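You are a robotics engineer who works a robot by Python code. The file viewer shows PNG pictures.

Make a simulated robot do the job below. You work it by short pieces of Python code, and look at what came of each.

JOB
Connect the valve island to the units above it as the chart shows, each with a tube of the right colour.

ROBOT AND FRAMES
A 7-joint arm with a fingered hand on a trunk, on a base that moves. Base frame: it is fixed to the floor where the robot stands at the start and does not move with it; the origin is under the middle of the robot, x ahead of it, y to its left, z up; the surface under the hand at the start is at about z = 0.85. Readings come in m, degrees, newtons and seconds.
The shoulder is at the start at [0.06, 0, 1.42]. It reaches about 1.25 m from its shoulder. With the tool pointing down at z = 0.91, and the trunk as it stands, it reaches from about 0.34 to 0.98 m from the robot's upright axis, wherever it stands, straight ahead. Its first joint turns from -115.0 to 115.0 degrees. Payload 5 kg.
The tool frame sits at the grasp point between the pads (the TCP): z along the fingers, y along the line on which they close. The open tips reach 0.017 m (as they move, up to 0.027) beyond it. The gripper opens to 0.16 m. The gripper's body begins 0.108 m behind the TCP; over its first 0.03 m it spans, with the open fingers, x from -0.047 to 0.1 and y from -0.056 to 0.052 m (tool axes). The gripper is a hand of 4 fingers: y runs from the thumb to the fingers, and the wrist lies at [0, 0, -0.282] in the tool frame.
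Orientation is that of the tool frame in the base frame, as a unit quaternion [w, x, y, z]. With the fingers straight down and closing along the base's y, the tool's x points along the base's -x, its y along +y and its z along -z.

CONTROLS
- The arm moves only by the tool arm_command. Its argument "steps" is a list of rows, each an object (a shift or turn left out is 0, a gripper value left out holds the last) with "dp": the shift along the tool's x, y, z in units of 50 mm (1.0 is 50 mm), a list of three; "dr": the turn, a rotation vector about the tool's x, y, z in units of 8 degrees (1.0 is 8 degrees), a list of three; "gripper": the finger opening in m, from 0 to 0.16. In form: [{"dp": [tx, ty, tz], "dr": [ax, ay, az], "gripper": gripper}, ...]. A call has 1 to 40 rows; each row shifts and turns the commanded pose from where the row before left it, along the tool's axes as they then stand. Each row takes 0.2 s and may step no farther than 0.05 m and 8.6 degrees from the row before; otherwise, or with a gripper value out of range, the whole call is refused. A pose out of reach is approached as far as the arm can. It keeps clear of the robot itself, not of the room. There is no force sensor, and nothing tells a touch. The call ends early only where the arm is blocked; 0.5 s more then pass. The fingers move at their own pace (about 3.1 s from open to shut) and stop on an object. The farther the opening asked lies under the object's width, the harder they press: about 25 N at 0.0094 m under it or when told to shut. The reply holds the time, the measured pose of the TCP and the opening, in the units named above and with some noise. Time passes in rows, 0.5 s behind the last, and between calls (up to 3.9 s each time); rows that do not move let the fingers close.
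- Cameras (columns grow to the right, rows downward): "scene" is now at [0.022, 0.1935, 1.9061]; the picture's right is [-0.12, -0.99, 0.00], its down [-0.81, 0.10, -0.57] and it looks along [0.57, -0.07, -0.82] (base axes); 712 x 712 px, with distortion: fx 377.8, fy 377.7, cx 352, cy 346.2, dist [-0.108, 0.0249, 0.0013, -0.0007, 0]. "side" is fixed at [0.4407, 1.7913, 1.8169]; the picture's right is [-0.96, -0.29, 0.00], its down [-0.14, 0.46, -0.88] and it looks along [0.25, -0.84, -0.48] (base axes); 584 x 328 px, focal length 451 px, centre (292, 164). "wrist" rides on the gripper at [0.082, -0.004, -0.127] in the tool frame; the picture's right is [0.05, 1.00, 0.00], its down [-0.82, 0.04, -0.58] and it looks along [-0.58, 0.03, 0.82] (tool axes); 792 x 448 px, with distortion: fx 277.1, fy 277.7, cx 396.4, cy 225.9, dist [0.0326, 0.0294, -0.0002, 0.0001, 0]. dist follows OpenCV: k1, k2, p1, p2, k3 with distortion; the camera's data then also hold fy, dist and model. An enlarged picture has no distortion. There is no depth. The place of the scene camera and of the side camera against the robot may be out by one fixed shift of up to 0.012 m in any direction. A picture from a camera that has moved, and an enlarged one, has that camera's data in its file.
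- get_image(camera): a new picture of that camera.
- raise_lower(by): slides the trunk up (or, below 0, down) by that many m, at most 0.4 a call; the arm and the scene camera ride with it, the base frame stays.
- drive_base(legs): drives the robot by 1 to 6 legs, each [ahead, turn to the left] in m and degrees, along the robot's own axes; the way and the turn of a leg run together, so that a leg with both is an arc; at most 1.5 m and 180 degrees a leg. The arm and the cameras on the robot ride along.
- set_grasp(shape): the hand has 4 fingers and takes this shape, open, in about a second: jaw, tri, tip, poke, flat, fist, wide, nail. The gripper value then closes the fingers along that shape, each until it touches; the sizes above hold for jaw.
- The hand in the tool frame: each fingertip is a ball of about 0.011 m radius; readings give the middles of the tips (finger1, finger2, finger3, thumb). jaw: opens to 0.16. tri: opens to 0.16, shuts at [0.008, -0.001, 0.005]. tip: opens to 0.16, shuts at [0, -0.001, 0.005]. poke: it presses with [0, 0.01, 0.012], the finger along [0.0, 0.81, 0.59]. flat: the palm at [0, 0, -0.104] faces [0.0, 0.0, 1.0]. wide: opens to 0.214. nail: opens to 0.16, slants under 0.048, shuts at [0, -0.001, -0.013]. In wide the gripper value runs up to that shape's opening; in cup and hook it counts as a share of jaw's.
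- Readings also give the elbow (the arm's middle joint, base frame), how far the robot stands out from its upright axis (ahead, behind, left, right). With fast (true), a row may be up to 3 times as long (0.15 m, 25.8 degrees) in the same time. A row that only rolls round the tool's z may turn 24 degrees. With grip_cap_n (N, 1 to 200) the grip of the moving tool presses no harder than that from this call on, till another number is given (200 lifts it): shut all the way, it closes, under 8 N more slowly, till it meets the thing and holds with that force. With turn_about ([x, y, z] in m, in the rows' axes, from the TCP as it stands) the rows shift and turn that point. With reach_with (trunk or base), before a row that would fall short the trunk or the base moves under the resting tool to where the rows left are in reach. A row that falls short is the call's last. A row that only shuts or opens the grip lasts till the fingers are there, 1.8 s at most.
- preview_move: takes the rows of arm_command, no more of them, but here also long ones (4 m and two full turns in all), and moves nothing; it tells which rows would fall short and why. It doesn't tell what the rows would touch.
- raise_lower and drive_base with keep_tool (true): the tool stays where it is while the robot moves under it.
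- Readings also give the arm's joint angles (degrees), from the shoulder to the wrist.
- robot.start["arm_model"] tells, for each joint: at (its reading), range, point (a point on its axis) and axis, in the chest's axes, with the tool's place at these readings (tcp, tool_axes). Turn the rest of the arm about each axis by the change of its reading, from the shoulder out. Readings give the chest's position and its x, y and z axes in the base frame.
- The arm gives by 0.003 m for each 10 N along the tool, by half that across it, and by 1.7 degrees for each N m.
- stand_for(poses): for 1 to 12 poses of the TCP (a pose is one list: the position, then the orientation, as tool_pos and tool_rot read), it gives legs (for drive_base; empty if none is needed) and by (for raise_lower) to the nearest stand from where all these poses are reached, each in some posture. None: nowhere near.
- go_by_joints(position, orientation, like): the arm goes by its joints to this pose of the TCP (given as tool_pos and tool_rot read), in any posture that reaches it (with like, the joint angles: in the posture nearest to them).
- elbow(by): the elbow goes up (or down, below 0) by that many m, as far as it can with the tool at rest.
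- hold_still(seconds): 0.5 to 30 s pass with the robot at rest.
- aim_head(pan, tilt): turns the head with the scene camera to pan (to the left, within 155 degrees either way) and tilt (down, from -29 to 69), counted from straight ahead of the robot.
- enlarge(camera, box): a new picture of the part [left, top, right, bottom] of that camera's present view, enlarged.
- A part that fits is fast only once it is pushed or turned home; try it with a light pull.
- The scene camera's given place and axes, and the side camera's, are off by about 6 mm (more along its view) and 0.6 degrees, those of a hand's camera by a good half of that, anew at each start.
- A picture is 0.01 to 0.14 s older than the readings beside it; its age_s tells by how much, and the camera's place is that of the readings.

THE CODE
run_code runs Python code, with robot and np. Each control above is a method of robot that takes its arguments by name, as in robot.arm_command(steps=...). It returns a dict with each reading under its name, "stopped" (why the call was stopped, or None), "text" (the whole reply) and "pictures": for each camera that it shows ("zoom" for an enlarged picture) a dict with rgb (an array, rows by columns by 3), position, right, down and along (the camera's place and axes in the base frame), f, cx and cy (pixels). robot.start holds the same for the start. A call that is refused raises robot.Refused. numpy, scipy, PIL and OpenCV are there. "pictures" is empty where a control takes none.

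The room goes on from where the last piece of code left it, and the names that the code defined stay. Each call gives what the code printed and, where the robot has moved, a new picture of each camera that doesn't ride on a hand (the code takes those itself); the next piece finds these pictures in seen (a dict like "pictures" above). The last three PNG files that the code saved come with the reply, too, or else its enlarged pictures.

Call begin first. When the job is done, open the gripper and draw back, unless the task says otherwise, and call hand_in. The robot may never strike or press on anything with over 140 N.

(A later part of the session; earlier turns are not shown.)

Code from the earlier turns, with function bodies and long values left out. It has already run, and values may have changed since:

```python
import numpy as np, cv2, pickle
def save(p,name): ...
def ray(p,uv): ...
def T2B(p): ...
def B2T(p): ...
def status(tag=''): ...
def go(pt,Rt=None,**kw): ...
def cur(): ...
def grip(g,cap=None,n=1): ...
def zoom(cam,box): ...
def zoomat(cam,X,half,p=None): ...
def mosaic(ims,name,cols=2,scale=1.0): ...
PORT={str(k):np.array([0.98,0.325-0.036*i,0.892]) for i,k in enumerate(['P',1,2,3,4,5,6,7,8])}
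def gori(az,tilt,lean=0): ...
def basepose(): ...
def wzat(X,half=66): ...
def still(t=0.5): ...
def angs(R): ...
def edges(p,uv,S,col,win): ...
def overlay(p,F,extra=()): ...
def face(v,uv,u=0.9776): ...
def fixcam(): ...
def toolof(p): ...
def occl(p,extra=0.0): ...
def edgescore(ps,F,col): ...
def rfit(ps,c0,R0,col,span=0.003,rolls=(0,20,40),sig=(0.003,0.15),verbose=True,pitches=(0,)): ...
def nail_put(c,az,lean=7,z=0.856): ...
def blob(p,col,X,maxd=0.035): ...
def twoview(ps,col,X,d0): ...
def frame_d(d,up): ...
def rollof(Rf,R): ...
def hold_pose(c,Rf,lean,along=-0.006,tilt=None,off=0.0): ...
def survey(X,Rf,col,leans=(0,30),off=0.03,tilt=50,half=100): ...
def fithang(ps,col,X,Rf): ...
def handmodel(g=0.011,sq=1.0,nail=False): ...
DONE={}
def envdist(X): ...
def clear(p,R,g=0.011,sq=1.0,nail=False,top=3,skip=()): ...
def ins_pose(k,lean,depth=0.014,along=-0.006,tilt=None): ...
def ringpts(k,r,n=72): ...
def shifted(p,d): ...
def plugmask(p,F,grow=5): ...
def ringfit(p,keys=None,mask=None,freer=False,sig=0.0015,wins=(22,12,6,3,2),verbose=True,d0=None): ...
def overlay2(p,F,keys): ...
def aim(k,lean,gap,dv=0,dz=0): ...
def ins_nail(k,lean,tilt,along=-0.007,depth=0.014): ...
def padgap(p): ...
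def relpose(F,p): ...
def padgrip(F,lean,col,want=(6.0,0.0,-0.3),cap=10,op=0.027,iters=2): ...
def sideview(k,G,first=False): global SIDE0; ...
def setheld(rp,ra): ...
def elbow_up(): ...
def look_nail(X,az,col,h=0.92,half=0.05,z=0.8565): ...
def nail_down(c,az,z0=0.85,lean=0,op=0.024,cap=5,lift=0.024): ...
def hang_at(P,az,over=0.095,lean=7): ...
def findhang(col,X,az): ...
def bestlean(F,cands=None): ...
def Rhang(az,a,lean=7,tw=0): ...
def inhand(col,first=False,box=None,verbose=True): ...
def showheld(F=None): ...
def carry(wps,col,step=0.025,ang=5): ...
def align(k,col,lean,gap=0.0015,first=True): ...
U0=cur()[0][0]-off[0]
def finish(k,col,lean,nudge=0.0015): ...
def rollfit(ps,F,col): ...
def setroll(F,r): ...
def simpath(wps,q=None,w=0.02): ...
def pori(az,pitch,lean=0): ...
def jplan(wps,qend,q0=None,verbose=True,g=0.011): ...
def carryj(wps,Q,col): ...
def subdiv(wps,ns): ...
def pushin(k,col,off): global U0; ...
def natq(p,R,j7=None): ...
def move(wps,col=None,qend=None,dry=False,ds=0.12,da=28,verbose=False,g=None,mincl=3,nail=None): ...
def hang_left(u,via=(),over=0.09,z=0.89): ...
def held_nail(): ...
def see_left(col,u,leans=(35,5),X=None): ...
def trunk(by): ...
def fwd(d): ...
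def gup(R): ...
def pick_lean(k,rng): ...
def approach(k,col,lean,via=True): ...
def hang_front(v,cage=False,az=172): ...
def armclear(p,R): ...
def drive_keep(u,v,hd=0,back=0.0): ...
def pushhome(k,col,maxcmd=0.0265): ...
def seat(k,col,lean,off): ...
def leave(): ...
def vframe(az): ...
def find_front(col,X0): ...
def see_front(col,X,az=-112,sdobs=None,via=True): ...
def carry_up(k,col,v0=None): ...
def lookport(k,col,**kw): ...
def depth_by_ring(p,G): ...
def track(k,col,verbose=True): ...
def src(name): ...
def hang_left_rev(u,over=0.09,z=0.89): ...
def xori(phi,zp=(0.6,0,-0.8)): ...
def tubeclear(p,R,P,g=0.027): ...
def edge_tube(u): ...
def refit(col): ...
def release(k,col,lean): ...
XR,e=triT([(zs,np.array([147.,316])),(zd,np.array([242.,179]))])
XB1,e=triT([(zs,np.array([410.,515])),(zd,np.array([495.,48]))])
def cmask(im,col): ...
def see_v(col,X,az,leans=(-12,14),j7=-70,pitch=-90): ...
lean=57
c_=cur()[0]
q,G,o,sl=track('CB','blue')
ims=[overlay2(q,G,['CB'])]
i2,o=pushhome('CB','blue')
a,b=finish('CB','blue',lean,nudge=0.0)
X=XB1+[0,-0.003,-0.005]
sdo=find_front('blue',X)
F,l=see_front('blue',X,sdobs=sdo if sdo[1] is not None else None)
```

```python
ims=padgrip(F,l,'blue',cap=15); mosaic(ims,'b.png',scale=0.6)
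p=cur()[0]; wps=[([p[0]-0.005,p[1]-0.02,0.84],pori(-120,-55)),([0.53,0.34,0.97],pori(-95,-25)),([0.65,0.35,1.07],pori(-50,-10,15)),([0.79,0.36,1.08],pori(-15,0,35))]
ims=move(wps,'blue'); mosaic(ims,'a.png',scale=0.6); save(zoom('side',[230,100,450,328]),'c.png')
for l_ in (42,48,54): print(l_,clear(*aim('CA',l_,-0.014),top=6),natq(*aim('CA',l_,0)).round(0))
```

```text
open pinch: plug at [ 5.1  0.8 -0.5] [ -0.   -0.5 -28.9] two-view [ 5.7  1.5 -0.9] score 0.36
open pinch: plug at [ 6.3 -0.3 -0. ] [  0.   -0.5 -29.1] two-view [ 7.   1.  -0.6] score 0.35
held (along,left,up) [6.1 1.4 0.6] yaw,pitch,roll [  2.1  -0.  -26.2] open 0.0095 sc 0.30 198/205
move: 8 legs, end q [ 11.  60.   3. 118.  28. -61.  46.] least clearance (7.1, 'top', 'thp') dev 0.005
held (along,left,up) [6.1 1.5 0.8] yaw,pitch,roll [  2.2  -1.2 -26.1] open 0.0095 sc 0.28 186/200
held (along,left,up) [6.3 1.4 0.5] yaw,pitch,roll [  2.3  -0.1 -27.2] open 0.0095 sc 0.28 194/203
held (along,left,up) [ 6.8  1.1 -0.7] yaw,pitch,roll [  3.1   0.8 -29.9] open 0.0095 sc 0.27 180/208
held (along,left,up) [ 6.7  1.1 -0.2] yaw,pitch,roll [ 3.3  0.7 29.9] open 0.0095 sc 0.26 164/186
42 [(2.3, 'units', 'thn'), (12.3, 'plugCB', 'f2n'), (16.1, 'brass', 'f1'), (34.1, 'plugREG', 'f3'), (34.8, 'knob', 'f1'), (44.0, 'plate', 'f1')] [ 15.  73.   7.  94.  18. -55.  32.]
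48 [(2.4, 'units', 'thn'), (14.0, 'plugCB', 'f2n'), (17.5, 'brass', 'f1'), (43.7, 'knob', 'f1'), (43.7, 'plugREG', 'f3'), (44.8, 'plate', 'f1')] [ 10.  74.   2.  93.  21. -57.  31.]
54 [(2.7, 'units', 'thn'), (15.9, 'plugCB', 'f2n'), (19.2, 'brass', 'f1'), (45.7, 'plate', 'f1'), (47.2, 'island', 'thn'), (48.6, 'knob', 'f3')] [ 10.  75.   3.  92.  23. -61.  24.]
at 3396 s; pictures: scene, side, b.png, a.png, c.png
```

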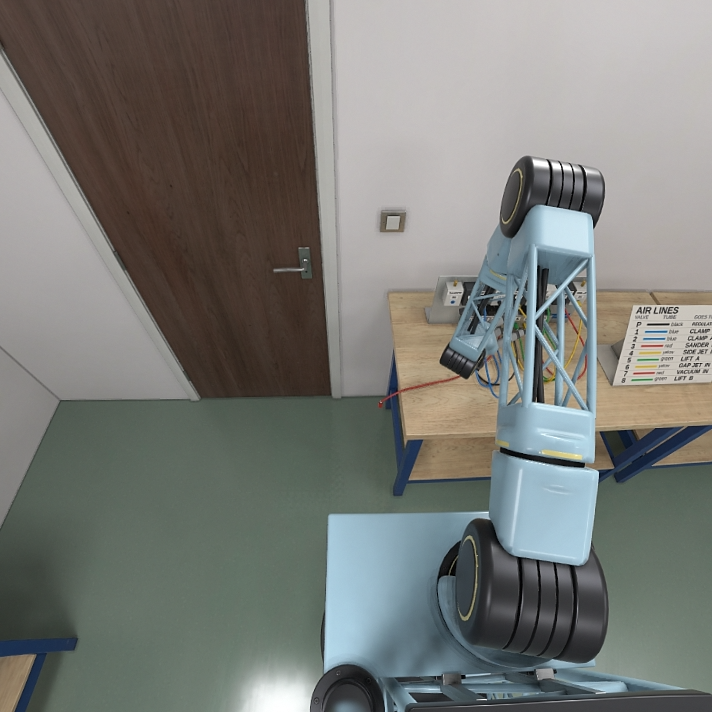

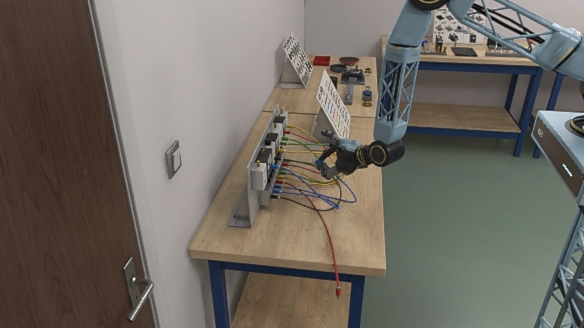

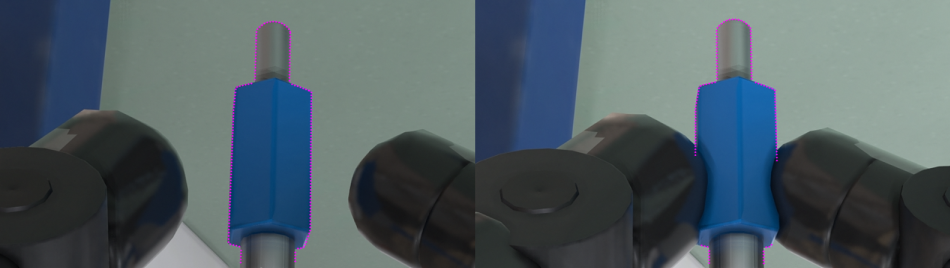

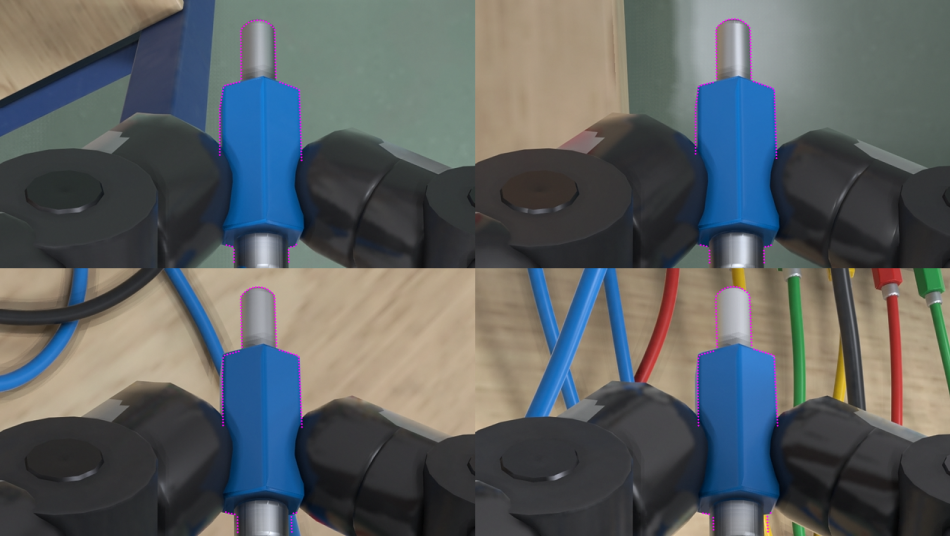

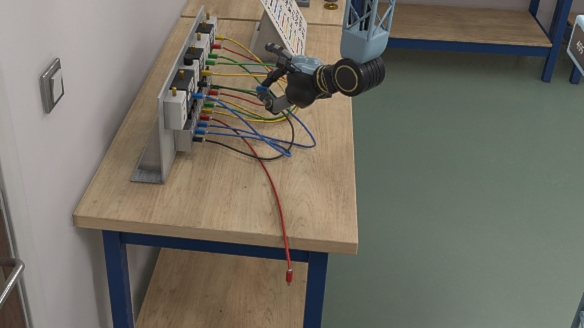

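```python
lean=48; off=approach('CA','blue',lean,via=False); print(off)
```

```text
held (along,left,up) [6.3 1.  0.4] yaw,pitch,roll [  3.7   5.1 -29.9] open 0.0095 sc 0.25 160/207
spare [0.0299, 0.0987, 0.0026] [-0.0298, 0.1044, 0.0004] [(2.6, 'units', 'thn'), (13.2, 'plugCB', 'f2n'), (15.6, 'brass', 'f1'), (41.8, 'knob', 'f1')]
held (along,left,up) [5.3 1.2 3. ] yaw,pitch,roll [ 3.1 -1.8 28.5] open 0.0095 sc 0.28 143/173
rings ['SAN', 'CA', 'CB', 'REG', 'GAP', 'LA', 'LB'] shift mm [-1.02  0.91 -0.58] n 260 inl 194 rms 0.69 
rings ['CA', 'CB', 'REG'] shift mm [-0.63  0.74 -1.1 ] n 96 inl 72 rms 0.51 
tip - port (u,v,z) mm [-8.58 -1.23 -0.88] az,pitch [-5.7 -4.1] t 3401.1
held (along,left,up) [6.  1.5 1.5] yaw,pitch,roll [  2.3   0.2 -24.2] open 0.0095 sc 0.30 160/173
rings ['SAN', 'CA', 'CB', 'REG', 'GAP', 'LA', 'LB'] shift mm [ 0.14 -0.12  0.42] n 244 inl 206 rms 0.6 
rings ['3', 'CA', 'CB', 'REG'] shift mm [ 0.65 -0.57 -0.14] n 113 inl 97 rms 0.43 
tip - port (u,v,z) mm [-1.25 -0.85 -0.68] az,pitch [-4.8 -2.4] t 3402.4
held (along,left,up) [5.8 1.5 1.8] yaw,pitch,roll [  2.3  -0.9 -24.4] open 0.0095 sc 0.30 158/172
rings ['SAN', 'CA', 'CB', 'REG', 'GAP', 'LA', 'LB'] shift mm [0.5  1.1  0.52] n 239 inl 209 rms 0.63 
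rings ['3', 'CA', 'CB', 'REG'] shift mm [ 0.98  0.7  -0.04] n 112 inl 96 rms 0.4 
tip - port (u,v,z) mm [-2.16  0.17  0.9 ] az,pitch [-5.6 -3.1] t 3403.3
held (along,left,up) [5.8 1.5 1.8] yaw,pitch,roll [  2.3  -1.  -24.3] open 0.0095 sc 0.30 162/173
rings ['SAN', 'CA', 'CB', 'REG', 'GAP', 'LA', 'LB'] shift mm [-1.09  0.66  0.41] n 241 inl 158 rms 0.58 
rings ['3', 'CA', 'CB', 'REG'] shift mm [-0.74  0.41 -0.09] n 112 inl 94 rms 0.46 
tip - port (u,v,z) mm [-2.03  0.25 -0.36] az,pitch [-5.6 -3. ] t 3404.3
 T [0.9412 0.3505 1.018 ] z [ 0.76  -0.516 -0.394] x [0.646 0.537 0.543] open 0.0095 q [5.7, 72.8, -2.1, 92.3, 29.6, -52.6, 30.2] t 3404.3
rings ['2', 'SAN', 'CA', 'CB'] shift mm [-5.98  3.47  1.54] n 173 inl 125 rms 0.48 
[-0.002   0.0002 -0.0004]
at 3404 s; pictures: scene, side, a.png
```

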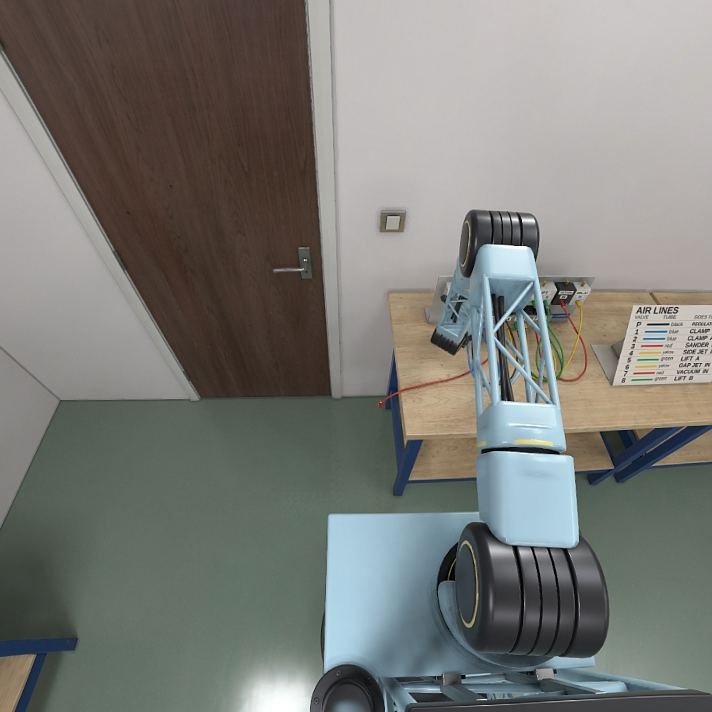

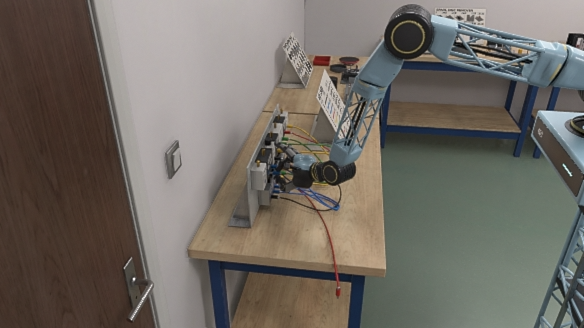

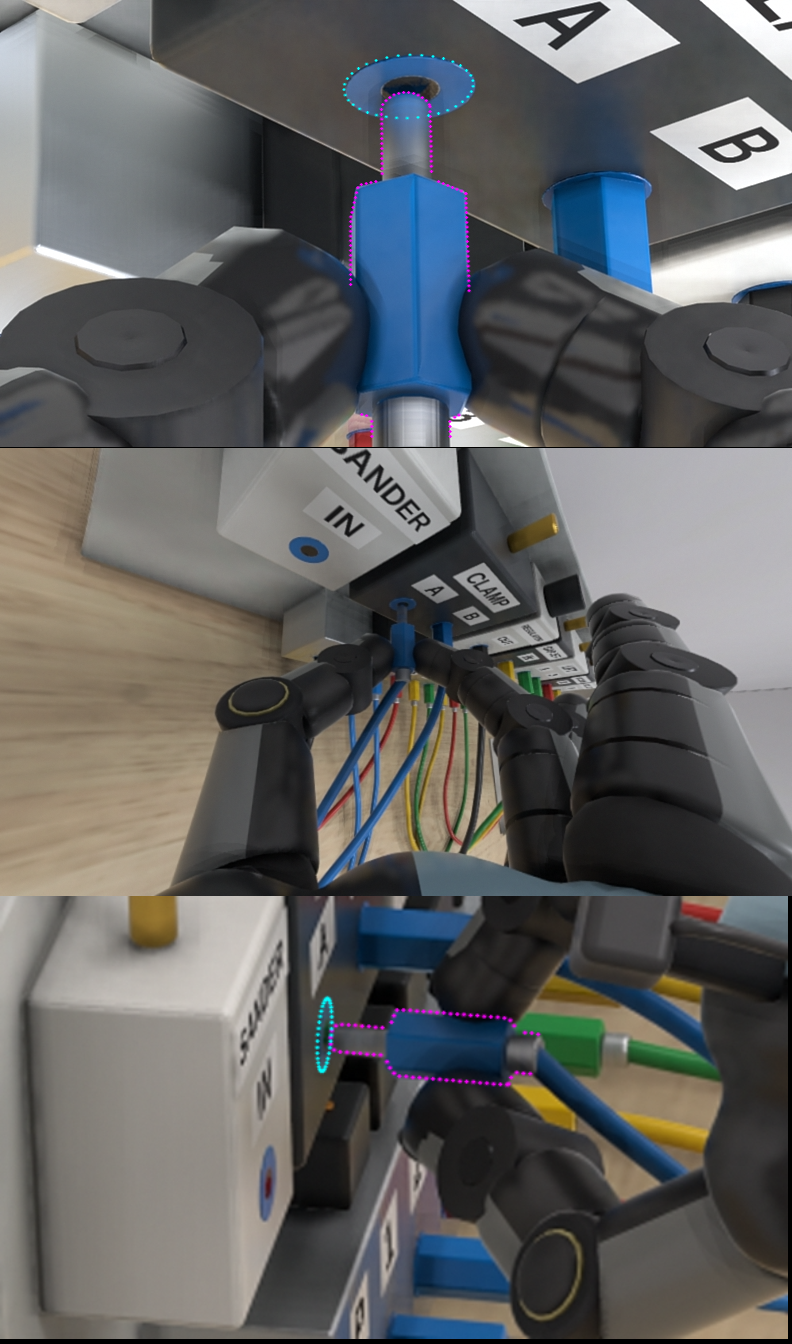

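```python
q,G,off=align('CA','blue',lean); mosaic([overlay2(q,G,['CA'])],'a.png',cols=1); print(off)
```

```text
held (along,left,up) [5.8 1.5 1.8] yaw,pitch,roll [  2.4  -0.7 -23.9] open 0.0095 sc 0.32 161/171
rings ['SAN', 'CA', 'CB', 'REG'] shift mm [0.5  0.36 0.18] n 150 inl 144 rms 0.5 
rings ['CA', 'CB'] shift mm [ 0.87  0.15 -0.18] n 85 inl 71 rms 0.46 
tip - port (u,v,z) mm [-7.38 -0.47 -0.75] az,pitch [0.4 0.1] t 3405.6
held (along,left,up) [5.8 1.5 1.7] yaw,pitch,roll [  2.4  -0.4 -24.1] open 0.0095 sc 0.32 160/173
rings ['SAN', 'CA', 'CB'] shift mm [0.63 0.6  0.47] n 155 inl 151 rms 0.51 
rings ['CA', 'CB'] shift mm [ 1.1   0.17 -0.04] n 83 inl 77 rms 0.42 
tip - port (u,v,z) mm [-1.05  0.07 -0.29] az,pitch [0.6 0.3] t 3406.7
[-0.001   0.0001 -0.0003]
at 3407 s; pictures: scene, side, a.png
```

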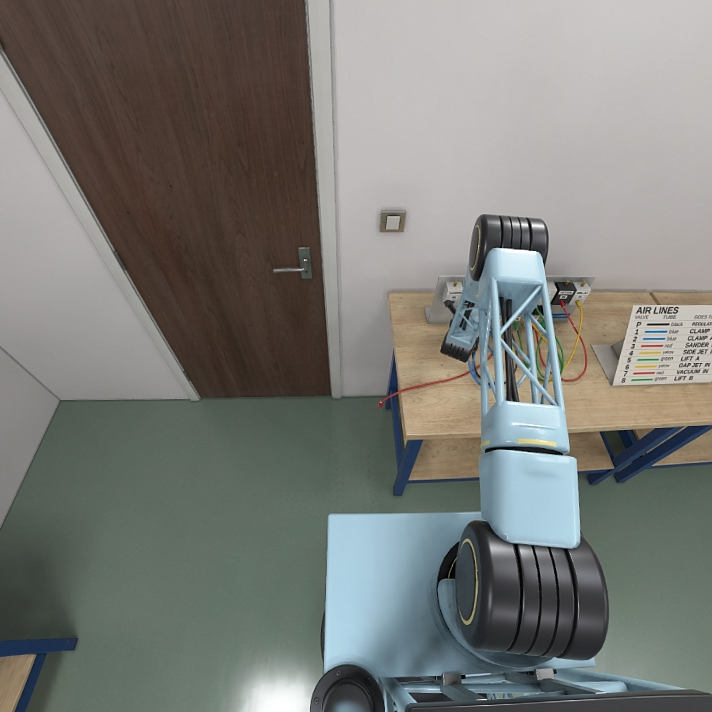

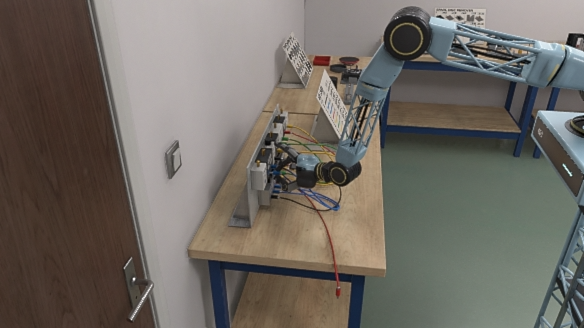

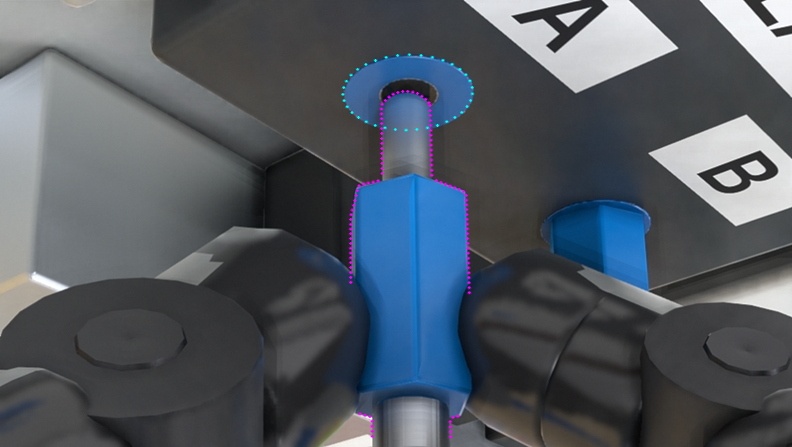

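```python
seat('CA','blue',lean,off)
```

```text
depth 3.0 own ring 4.1 (0.26) tip v,z [1.7 1.5] az,pitch [5.  4.1] slip [ 0.  -0.4 -0.3] cmd 3.0 sc 0.35 open 0.0095
depth 6.7 own ring 7.9 (0.25) tip v,z [2.3 1.9] az,pitch [6.4 5.2] slip [-0.1 -0.4 -0.3] cmd 7.5 sc 0.38 open 0.0095
NOT ENTERING
Traceback (most recent call last):
  File "code314", line 1, in <module>
    seat('CA','blue',lean,off)
    ~~~~^^^^^^^^^^^^^^^^^^^^^^
Short
at 3409 s; pictures: scene, side, a.png
```

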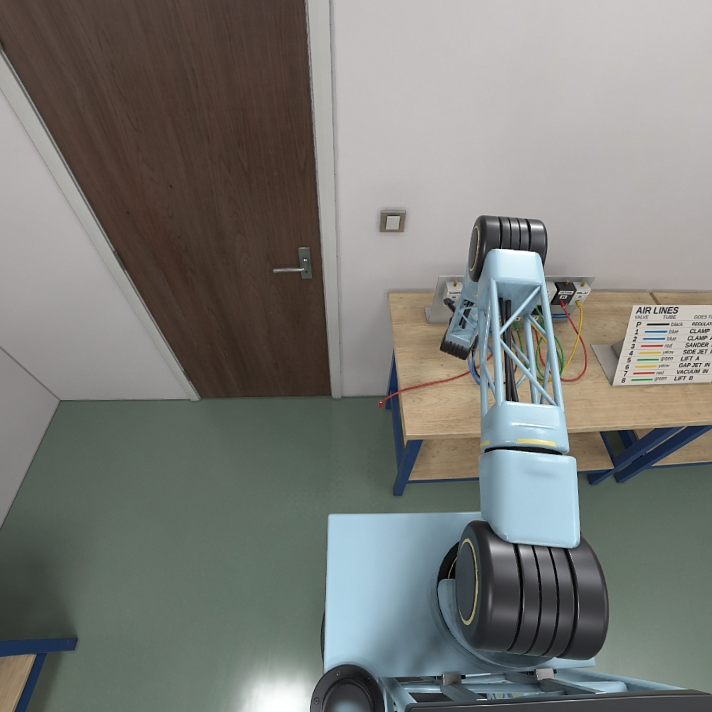

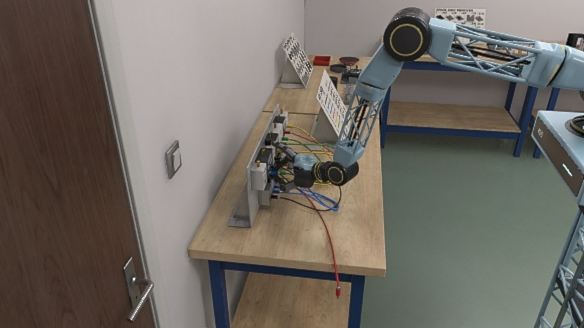

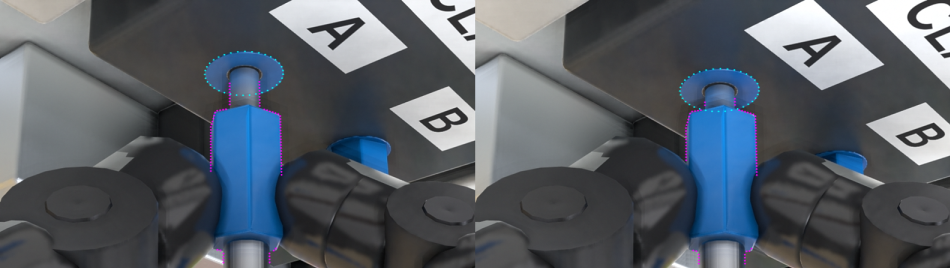

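```python
i2,o=pushhome('CA','blue'); mosaic(i2[-4:],'b.png',scale=0.6); print(o)
if o[0]>0.0132:
    a,b=finish('CA','blue',lean,nudge=0.0); mosaic([a,b] if b is not None else [a],'a.png',cols=1)
print(DONE)
```

```text
depth 7.9 own ring 8.4 (0.24) tip v,z [1.4 1.2] az,pitch [4.9 3.3] slip [-0.6 -0.4  0. ] cmd 10.5 sc 0.38 open 0.0107
depth 8.8 own ring 9.4 (0.23) tip v,z [1.6 1.3] az,pitch [5.3 3.7] slip [-1.  -0.4  0.2] cmd 13.5 sc 0.38 open 0.0108
depth 8.9 own ring 9.5 (0.25) tip v,z [1.6 1.3] az,pitch [5.5 3.6] slip [-1.  -0.4  0.2] cmd 15.5 sc 0.38 open 0.0108
depth 9.2 own ring 9.6 (0.25) tip v,z [1.2 1.1] az,pitch [4.7 3.1] slip [-1.4 -0.3  0.3] cmd 17.5 sc 0.36 open 0.0107
depth 15.4? own ring 15.3 (0.20) tip v,z [ 0.4 -1.9] az,pitch [1.3 0.3] slip [0.5 0.1 0.5] cmd 19.5 sc 0.28 open 0.0107
depth 15.6? own ring 15.2 (0.20) tip v,z [ 0.3 -1.8] az,pitch [1.2 0.2] slip [0.4 0.1 0.6] cmd 21.5 sc 0.28 open 0.0107
cmd depth 21.5
[0.0152 0.     0.    ]
depth 15.1? own ring 15.3 (0.21) tip v,z [-0.2 -1.3] az,pitch [0.8 0.8] slip [1.3 0.3 0.6] cmd 10.3 sc 0.30 open 0.0101
{'8': 'green', '7': 'red', 'VAC': 'red', '6': 'yellow', '5': 'green', 'LB': 'green', '4': 'yellow', 'LA': 'green', 'SIDE': 'yellow', '3': 'red', '2': 'blue', '1': 'blue', 'P': 'black', 'GAP': 'yellow', 'REG': 'black', 'CB': 'blue', 'CA': 'blue'}
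at 3419 s; pictures: scene, side, b.png, a.png
```

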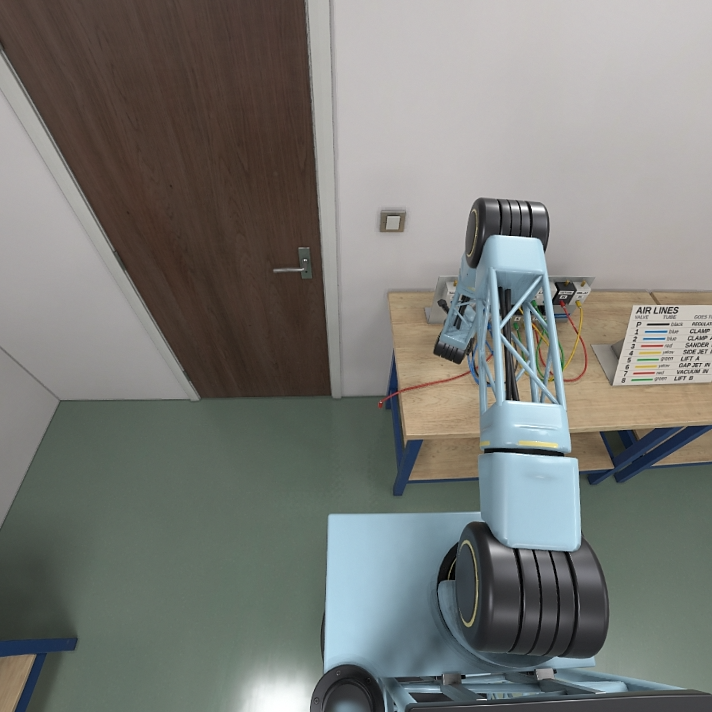

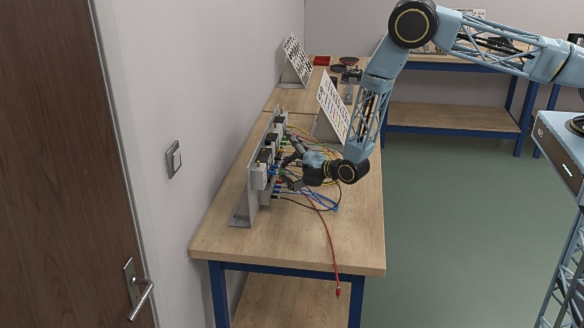

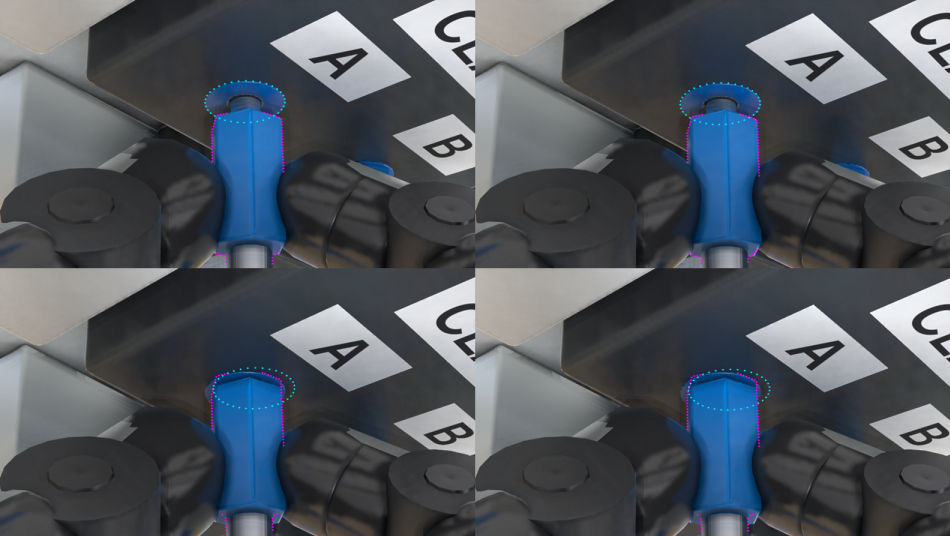

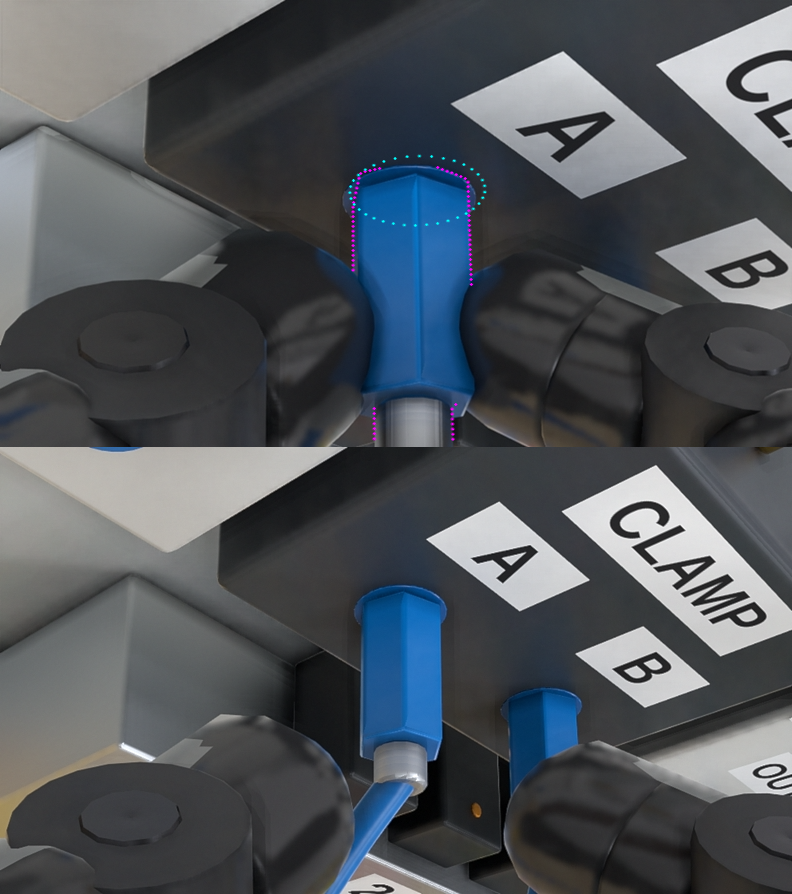

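```python
leave(); sd=zoomat('side',(PORT['CA']+PORT['CB'])/2+[-0.015,0,0],18); save(sd,'b.png'); grip(0.075,n=2); trunk(-0.08)
X=XR+[0,-0.008,-0.005]; Rf=vframe(90); p,R=hold_pose(X,Rf,0,off=0.08,tilt=50)
move([([0.66,0.72,1.08],gori(75,-5,0)),(p+[0,0,0.10],R)],g=0.075,qend=natq(p+[0,0,0.10],R,j7=50)); go(p,R,grip=0.075,step=0.03); still(1.0)
w=occl(wzat(X,170),0.002); b=blob(w,'red',X,0.05); o,dd=ray(w,b[0]); X=B2T(o+dd*((T2B(X)-o)@dd)); print(X)
ps=survey(X,Rf,'red',leans=(-12,14)); F=fithang(ps,'red',X,Rf); r,pk=rollfit(ps,F,'red'); mosaic([overlay(p_,F) for p_ in ps],'a.png',cols=1)
```

```text
move: 2 legs, end q [  8.  45.  -1. 120.  11. -17.  66.] least clearance (79.9, 'units', 'thn') dev 0.006
move: 5 legs, end q [-38.  68. -10.  88. -32.  51.  57.] least clearance (99,) dev 0.006
[0.7017 0.6764 0.7971]
twoview c [0.702  0.6728 0.7959] [0.0008, 0.0008] d [-0.0038 -0.0108 -0.9999]
hang c [0.702  0.6734 0.7963] az,pitch [-88.8 -89.7] roll -4.7 n 353 282 [(-4, 0.26), (26, 0.2), (26, 0.21), (-5, 0.26)]
roll by inner edges -7.0 (outline -5) peak/median 31.0
at 3440 s; pictures: scene, side, b.png, a.png
```

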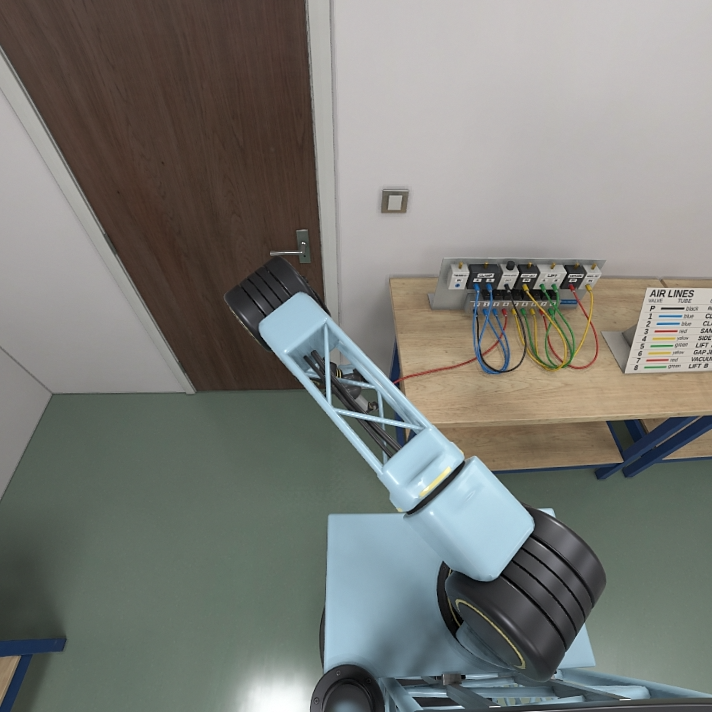

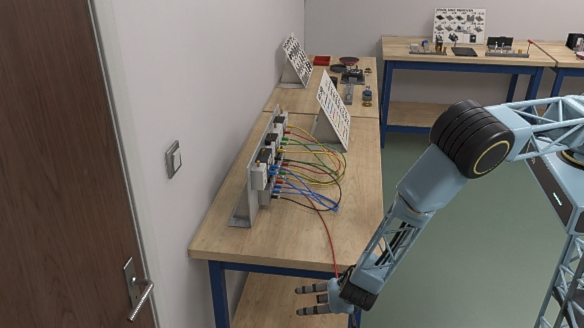

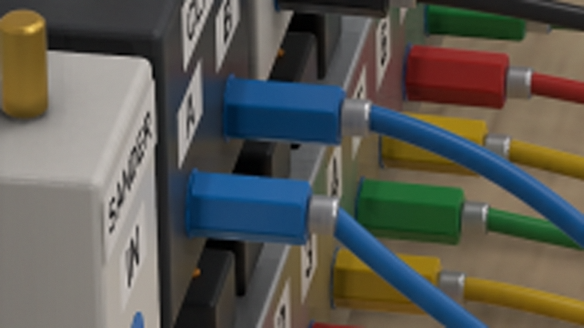

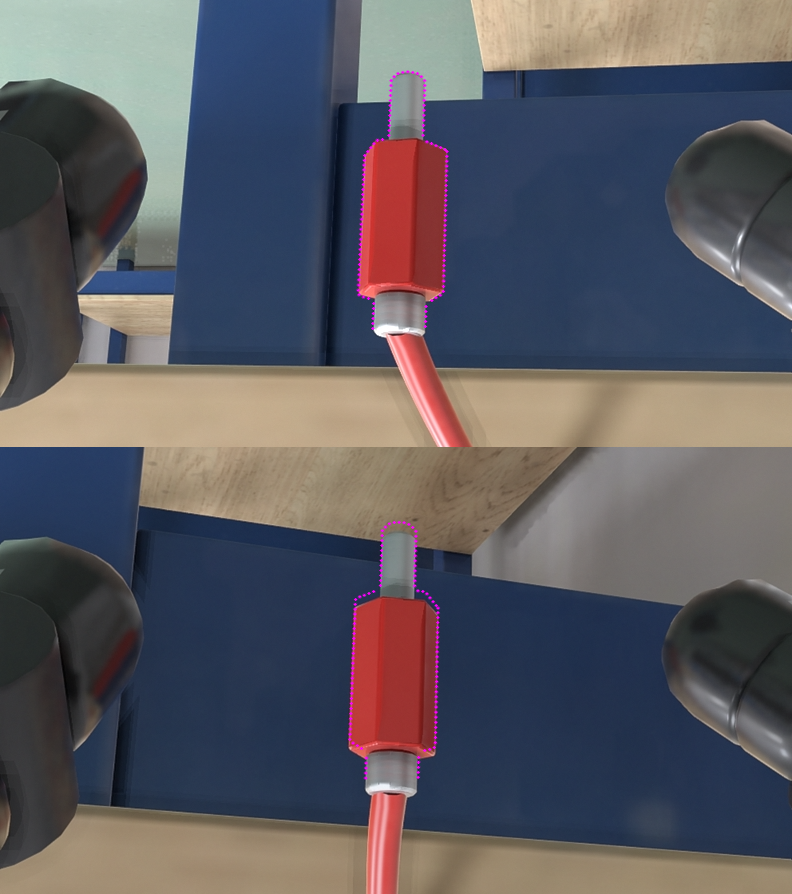

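```python
setroll(F,-6.5); opts=[]
for l_ in (-23.5,36.5):
    p,R=hold_pose(F['c'],F['Rf'],l_); cl=min(clear(p,R,0.027,0)[0],clear(p,R,0.011,1)[0]); print(l_,cl,natq(p,R,j7=50).round(0)); opts.append((cl[0],l_))
cl,l=max(opts); assert cl>8
p0,R=hold_pose(F['c'],F['Rf'],l,off=0.035); go(p0,R,grip=0.06,step=0.02)
ims=padgrip(F,l,'red',cap=15); mosaic(ims,'a.png',cols=1); status()
wps=[([0.715,0.685,0.88],pori(105,-62,10)),([0.76,0.64,1.0],pori(75,-28,22)),([0.81,0.54,1.06],pori(35,-8,33)),([0.83,0.44,1.06],pori(3,0,40))]
move(wps,'red',dry=True,verbose=True)
```

```text
-23.5 (-4.0, 'top', 'f3') [-25.  78.  -8.  79. -22.  51.  62.]
36.5 (35.7, 'top', 'thp') [-55.  81. -35. 105.  -4.   2.  12.]
open pinch: plug at [ 5.   0.4 -1. ] [ -0.3  -0.  -29. ] two-view [ 4.5 -0.8  0.6] score 0.33
open pinch: plug at [ 5.9 -0.  -0.5] [ -0.4   0.1 -28.7] two-view [ 6.  -1.  -0.2] score 0.32
held (along,left,up) [ 5.4 -0.7 -0.4] yaw,pitch,roll [  2.    2.4 -25.8] open 0.0107 sc 0.27 154/157
 T [0.7004 0.6756 0.8069] z [ 0.344 -0.469 -0.814] x [-0.488  0.651 -0.581] open 0.0107 q [-52.6, 80.1, -32.8, 104.7, -55.8, 3.5, 62.4] t 3446.7
[0.708 0.68  0.844] [-50.  75. -38. 107. -96. -15. 103.] err 0.0000 dev 0.016 3 deg (41.8, 'top', 'thp')
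[0.715 0.685 0.88 ] [ -39.   66.  -33.  107. -104.  -23.  106.] err 0.0000 dev 0.004 0 deg (51.0, 'top', 'thm')
[0.738 0.663 0.94 ] [-20.  56. -20. 111. -92. -25.  92.] err 0.0000 dev 0.008 1 deg (64.3, 'top', 'th')
[0.76 0.64 1.  ] [ -6.  51. -14. 113. -84. -35.  87.] err 0.0000 dev 0.005 1 deg (87.0, 'top', 'thn')
[0.785 0.59  1.03 ] [  0.  49. -10. 119. -53. -39.  68.] err 0.0000 dev 0.007 1 deg (99,)
[0.81 0.54 1.06] [  6.  49.  -5. 123. -28. -48.  57.] err 0.0000 dev 0.007 1 deg (99,)
[0.82 0.49 1.06] [  7.  51.  -2. 124.  -5. -53.  48.] err 0.0000 dev 0.005 1 deg (99,)
[0.83 0.44 1.06] [  8.  54.   2. 121.  15. -59.  41.] err 0.0000 dev 0.004 1 deg (99,)
move: 11 legs, end q [  8.  54.   2. 121.  15. -59.  41.] least clearance (42.6, 'top', 'thp') dev 0.016
at 3447 s; pictures: scene, side, a.png
```

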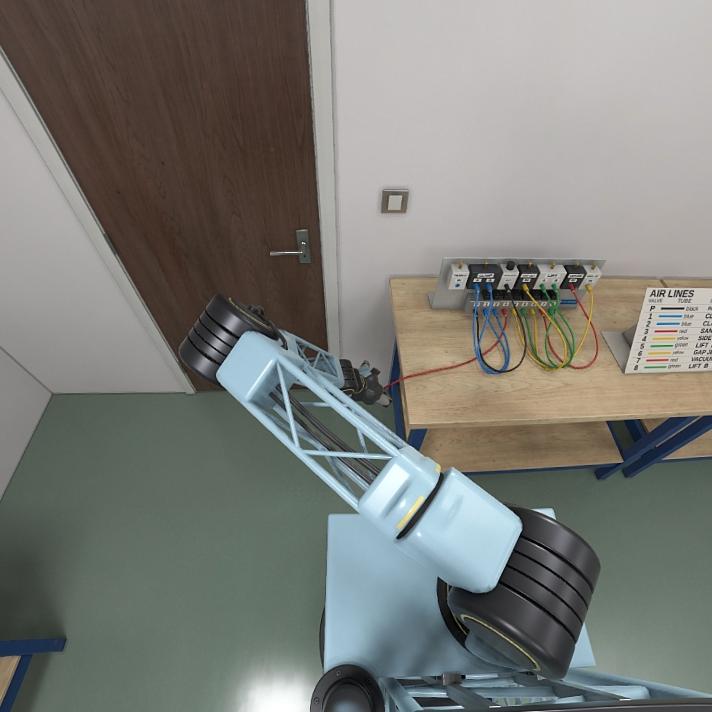

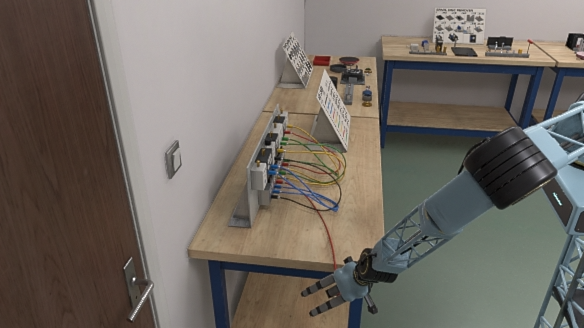

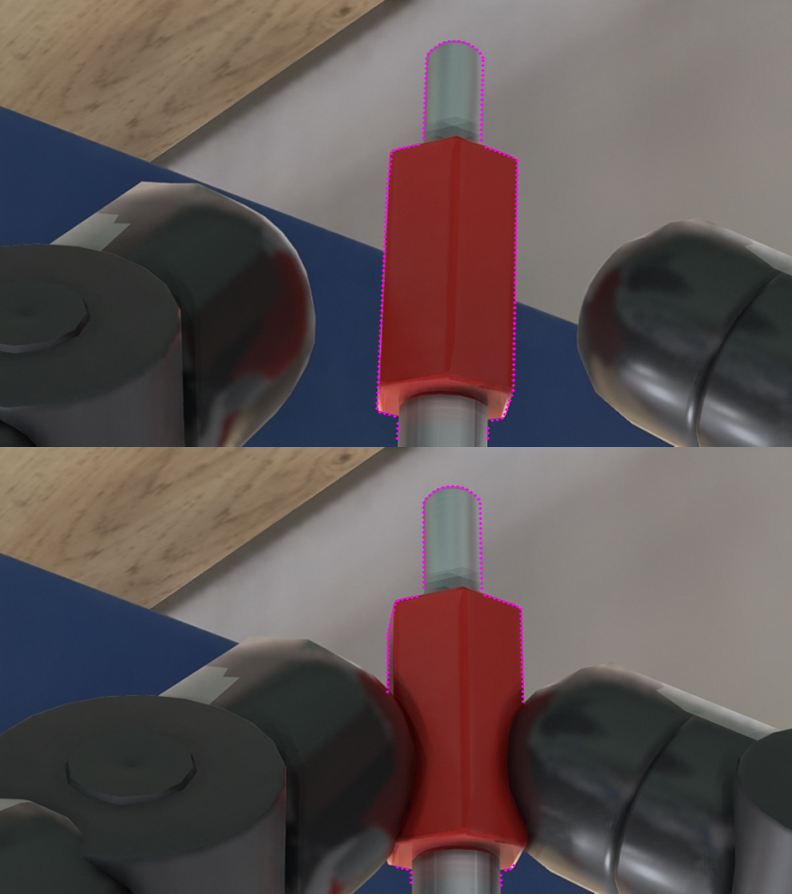

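```python
ims=move(wps,'red'); mosaic(ims[-4:],'a.png',scale=0.6); save(zoom('side',[230,100,450,328]),'c.png')
for l_ in (42,48,54): print(l_,clear(*aim('SAN',l_,-0.014),top=5),natq(*aim('SAN',l_,0)).round(0))
```

```text
move: 11 legs, end q [  8.  54.   2. 121.  15. -59.  41.] least clearance (42.6, 'top', 'thp') dev 0.016
held (along,left,up) [ 5.7 -0.8 -0.8] yaw,pitch,roll [  2.1   2.2 -25.1] open 0.0107 sc 0.32 186/188
held (along,left,up) [ 5.8 -0.7 -0.9] yaw,pitch,roll [  2.1   2.2 -24.9] open 0.0107 sc 0.28 139/157
held (along,left,up) [ 6.  -0.7 -1.1] yaw,pitch,roll [  2.3   2.3 -24.7] open 0.0107 sc 0.33 184/188
held (along,left,up) [ 5.8 -0.6 -0.5] yaw,pitch,roll [  2.3   2.2 -23.6] open 0.0107 sc 0.27 164/176
42 [(1.8, 'units', 'thn'), (12.5, 'brass', 'f1'), (32.0, 'plugCA', 'f2n'), (34.1, 'plugCB', 'f3'), (40.5, 'plate', 'f1')] [  5.  63.   1. 101.  27. -50.  33.]
48 [(2.3, 'units', 'thn'), (13.8, 'brass', 'f1'), (33.1, 'plugCA', 'f2n'), (41.1, 'plate', 'f1'), (43.7, 'plugCB', 'f3')] [  4.  64.   1. 100.  30. -54.  27.]
54 [(2.9, 'units', 'thn'), (15.5, 'brass', 'f1'), (34.5, 'plugCA', 'f2n'), (42.0, 'plate', 'f1'), (53.3, 'plugCB', 'f3')] [  4.  66.   2.  99.  32. -59.  21.]
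at 3463 s; pictures: scene, side, a.png, c.png
```

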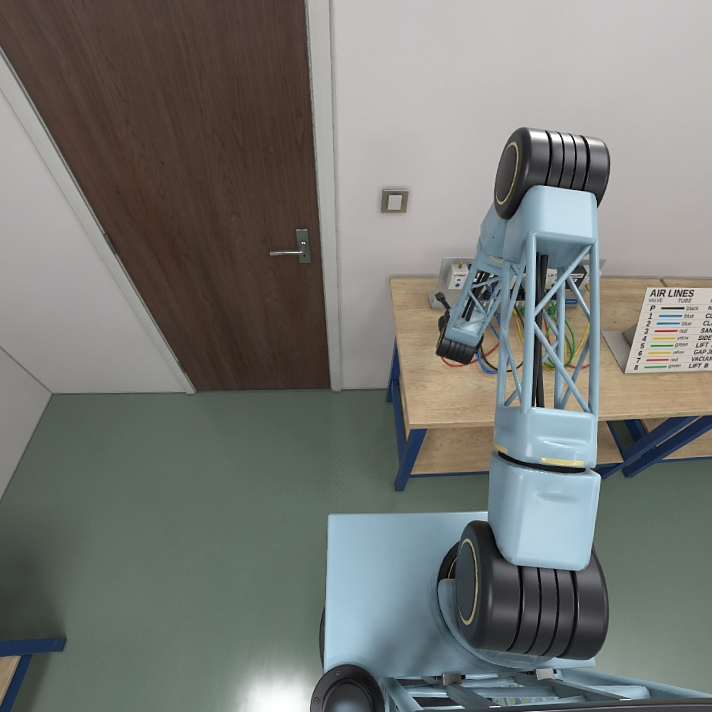

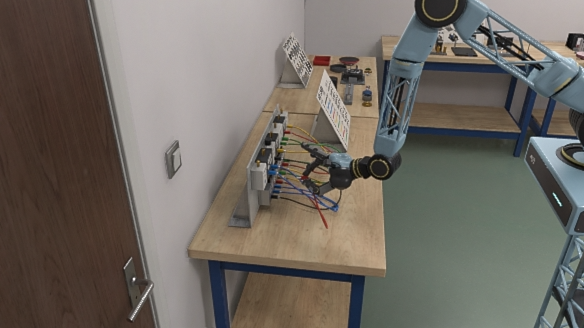

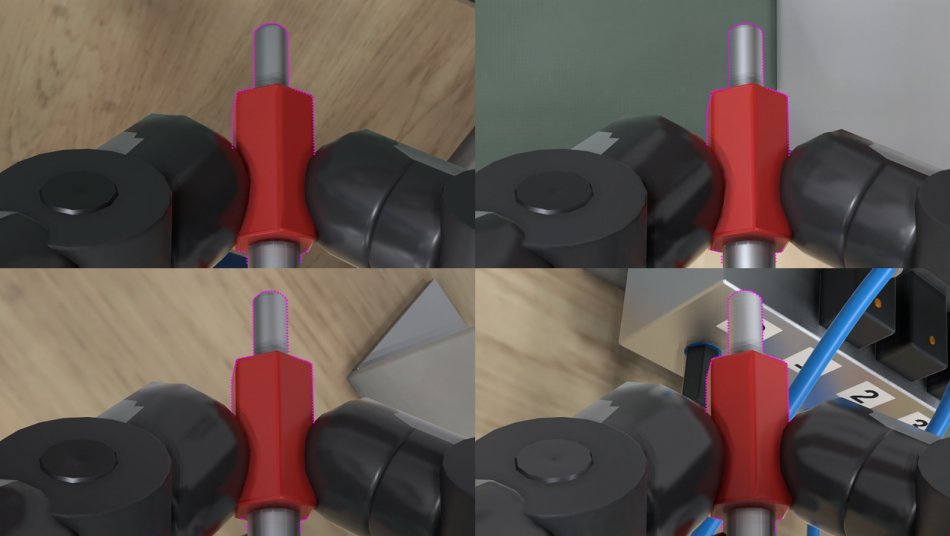

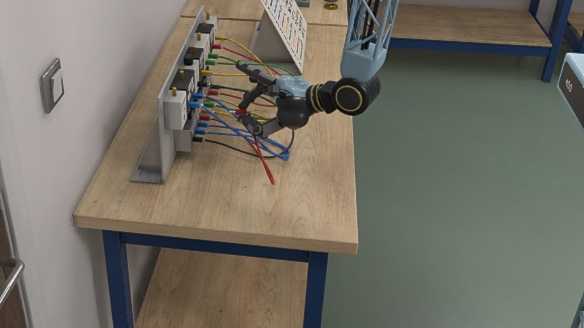

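```python
lean=46; off=approach('SAN','red',lean,via=False); print(off)
```

```text
held (along,left,up) [ 5.6 -0.7  0.1] yaw,pitch,roll [  2.6   1.8 -25.7] open 0.0107 sc 0.28 173/190
spare [0.0306, 0.1061, 0.0002] [-0.0301, 0.0951, 0.0037] [(2.0, 'units', 'thn'), (13.7, 'brass', 'f1'), (32.2, 'plugCA', 'f2n'), (39.7, 'plugCB', 'f3')]
held (along,left,up) [ 6.  -1.3 -0.9] yaw,pitch,roll [ 3.9  3.1 29.2] open 0.0107 sc 0.23 115/141
rings ['SAN', 'CA', 'CB', 'REG', 'GAP'] shift mm [0.87 0.7  0.22] n 146 inl 140 rms 0.52 
rings ['SAN', 'CA', 'CB'] shift mm [ 1.65 -0.03 -0.43] n 97 inl 97 rms 0.44 
tip - port (u,v,z) mm [-6.43 -0.73 -0.31] az,pitch [1.7 0.1] t 3466.9
held (along,left,up) [ 5.8 -1.2 -0.1] yaw,pitch,roll [ 3.8  1.8 28.6] open 0.0107 sc 0.25 118/143
rings ['SAN', 'CA', 'CB', 'GAP'] shift mm [-0.88 -0.65  0.51] n 115 inl 94 rms 0.48 
rings ['SAN', 'CA'] shift mm [-0.06 -1.47 -0.18] n 84 inl 83 rms 0.54 
tip - port (u,v,z) mm [-2.51 -0.28  0.08] az,pitch [ 0.9 -0.7] t 3468.2
held (along,left,up) [ 6.1 -1.3 -1. ] yaw,pitch,roll [ 3.9  3.5 29. ] open 0.0107 sc 0.24 125/139
rings ['SAN', 'CA', 'CB', 'GAP'] shift mm [ 0.13  0.12 -0.24] n 114 inl 103 rms 0.55 
rings ['SAN', 'CA'] shift mm [ 0.87 -0.63 -0.88] n 84 inl 81 rms 0.4 
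tip - port (u,v,z) mm [-1.01 -0.44 -0.33] az,pitch [2.1 0.3] t 3469.1
 T [0.9415 0.412  1.0159] z [ 0.8   -0.46  -0.385] x [0.598 0.557 0.577] open 0.0107 q [3.2, 64.0, -0.3, 100.2, 29.1, -53.1, 30.7] t 3469.1
rings ['P', '1', 'SAN'] shift mm [-7.4   9.81  5.47] n 100 inl 82 rms 0.37 
[-0.001  -0.0004 -0.0003]
at 3469 s; pictures: scene, side, a.png
```

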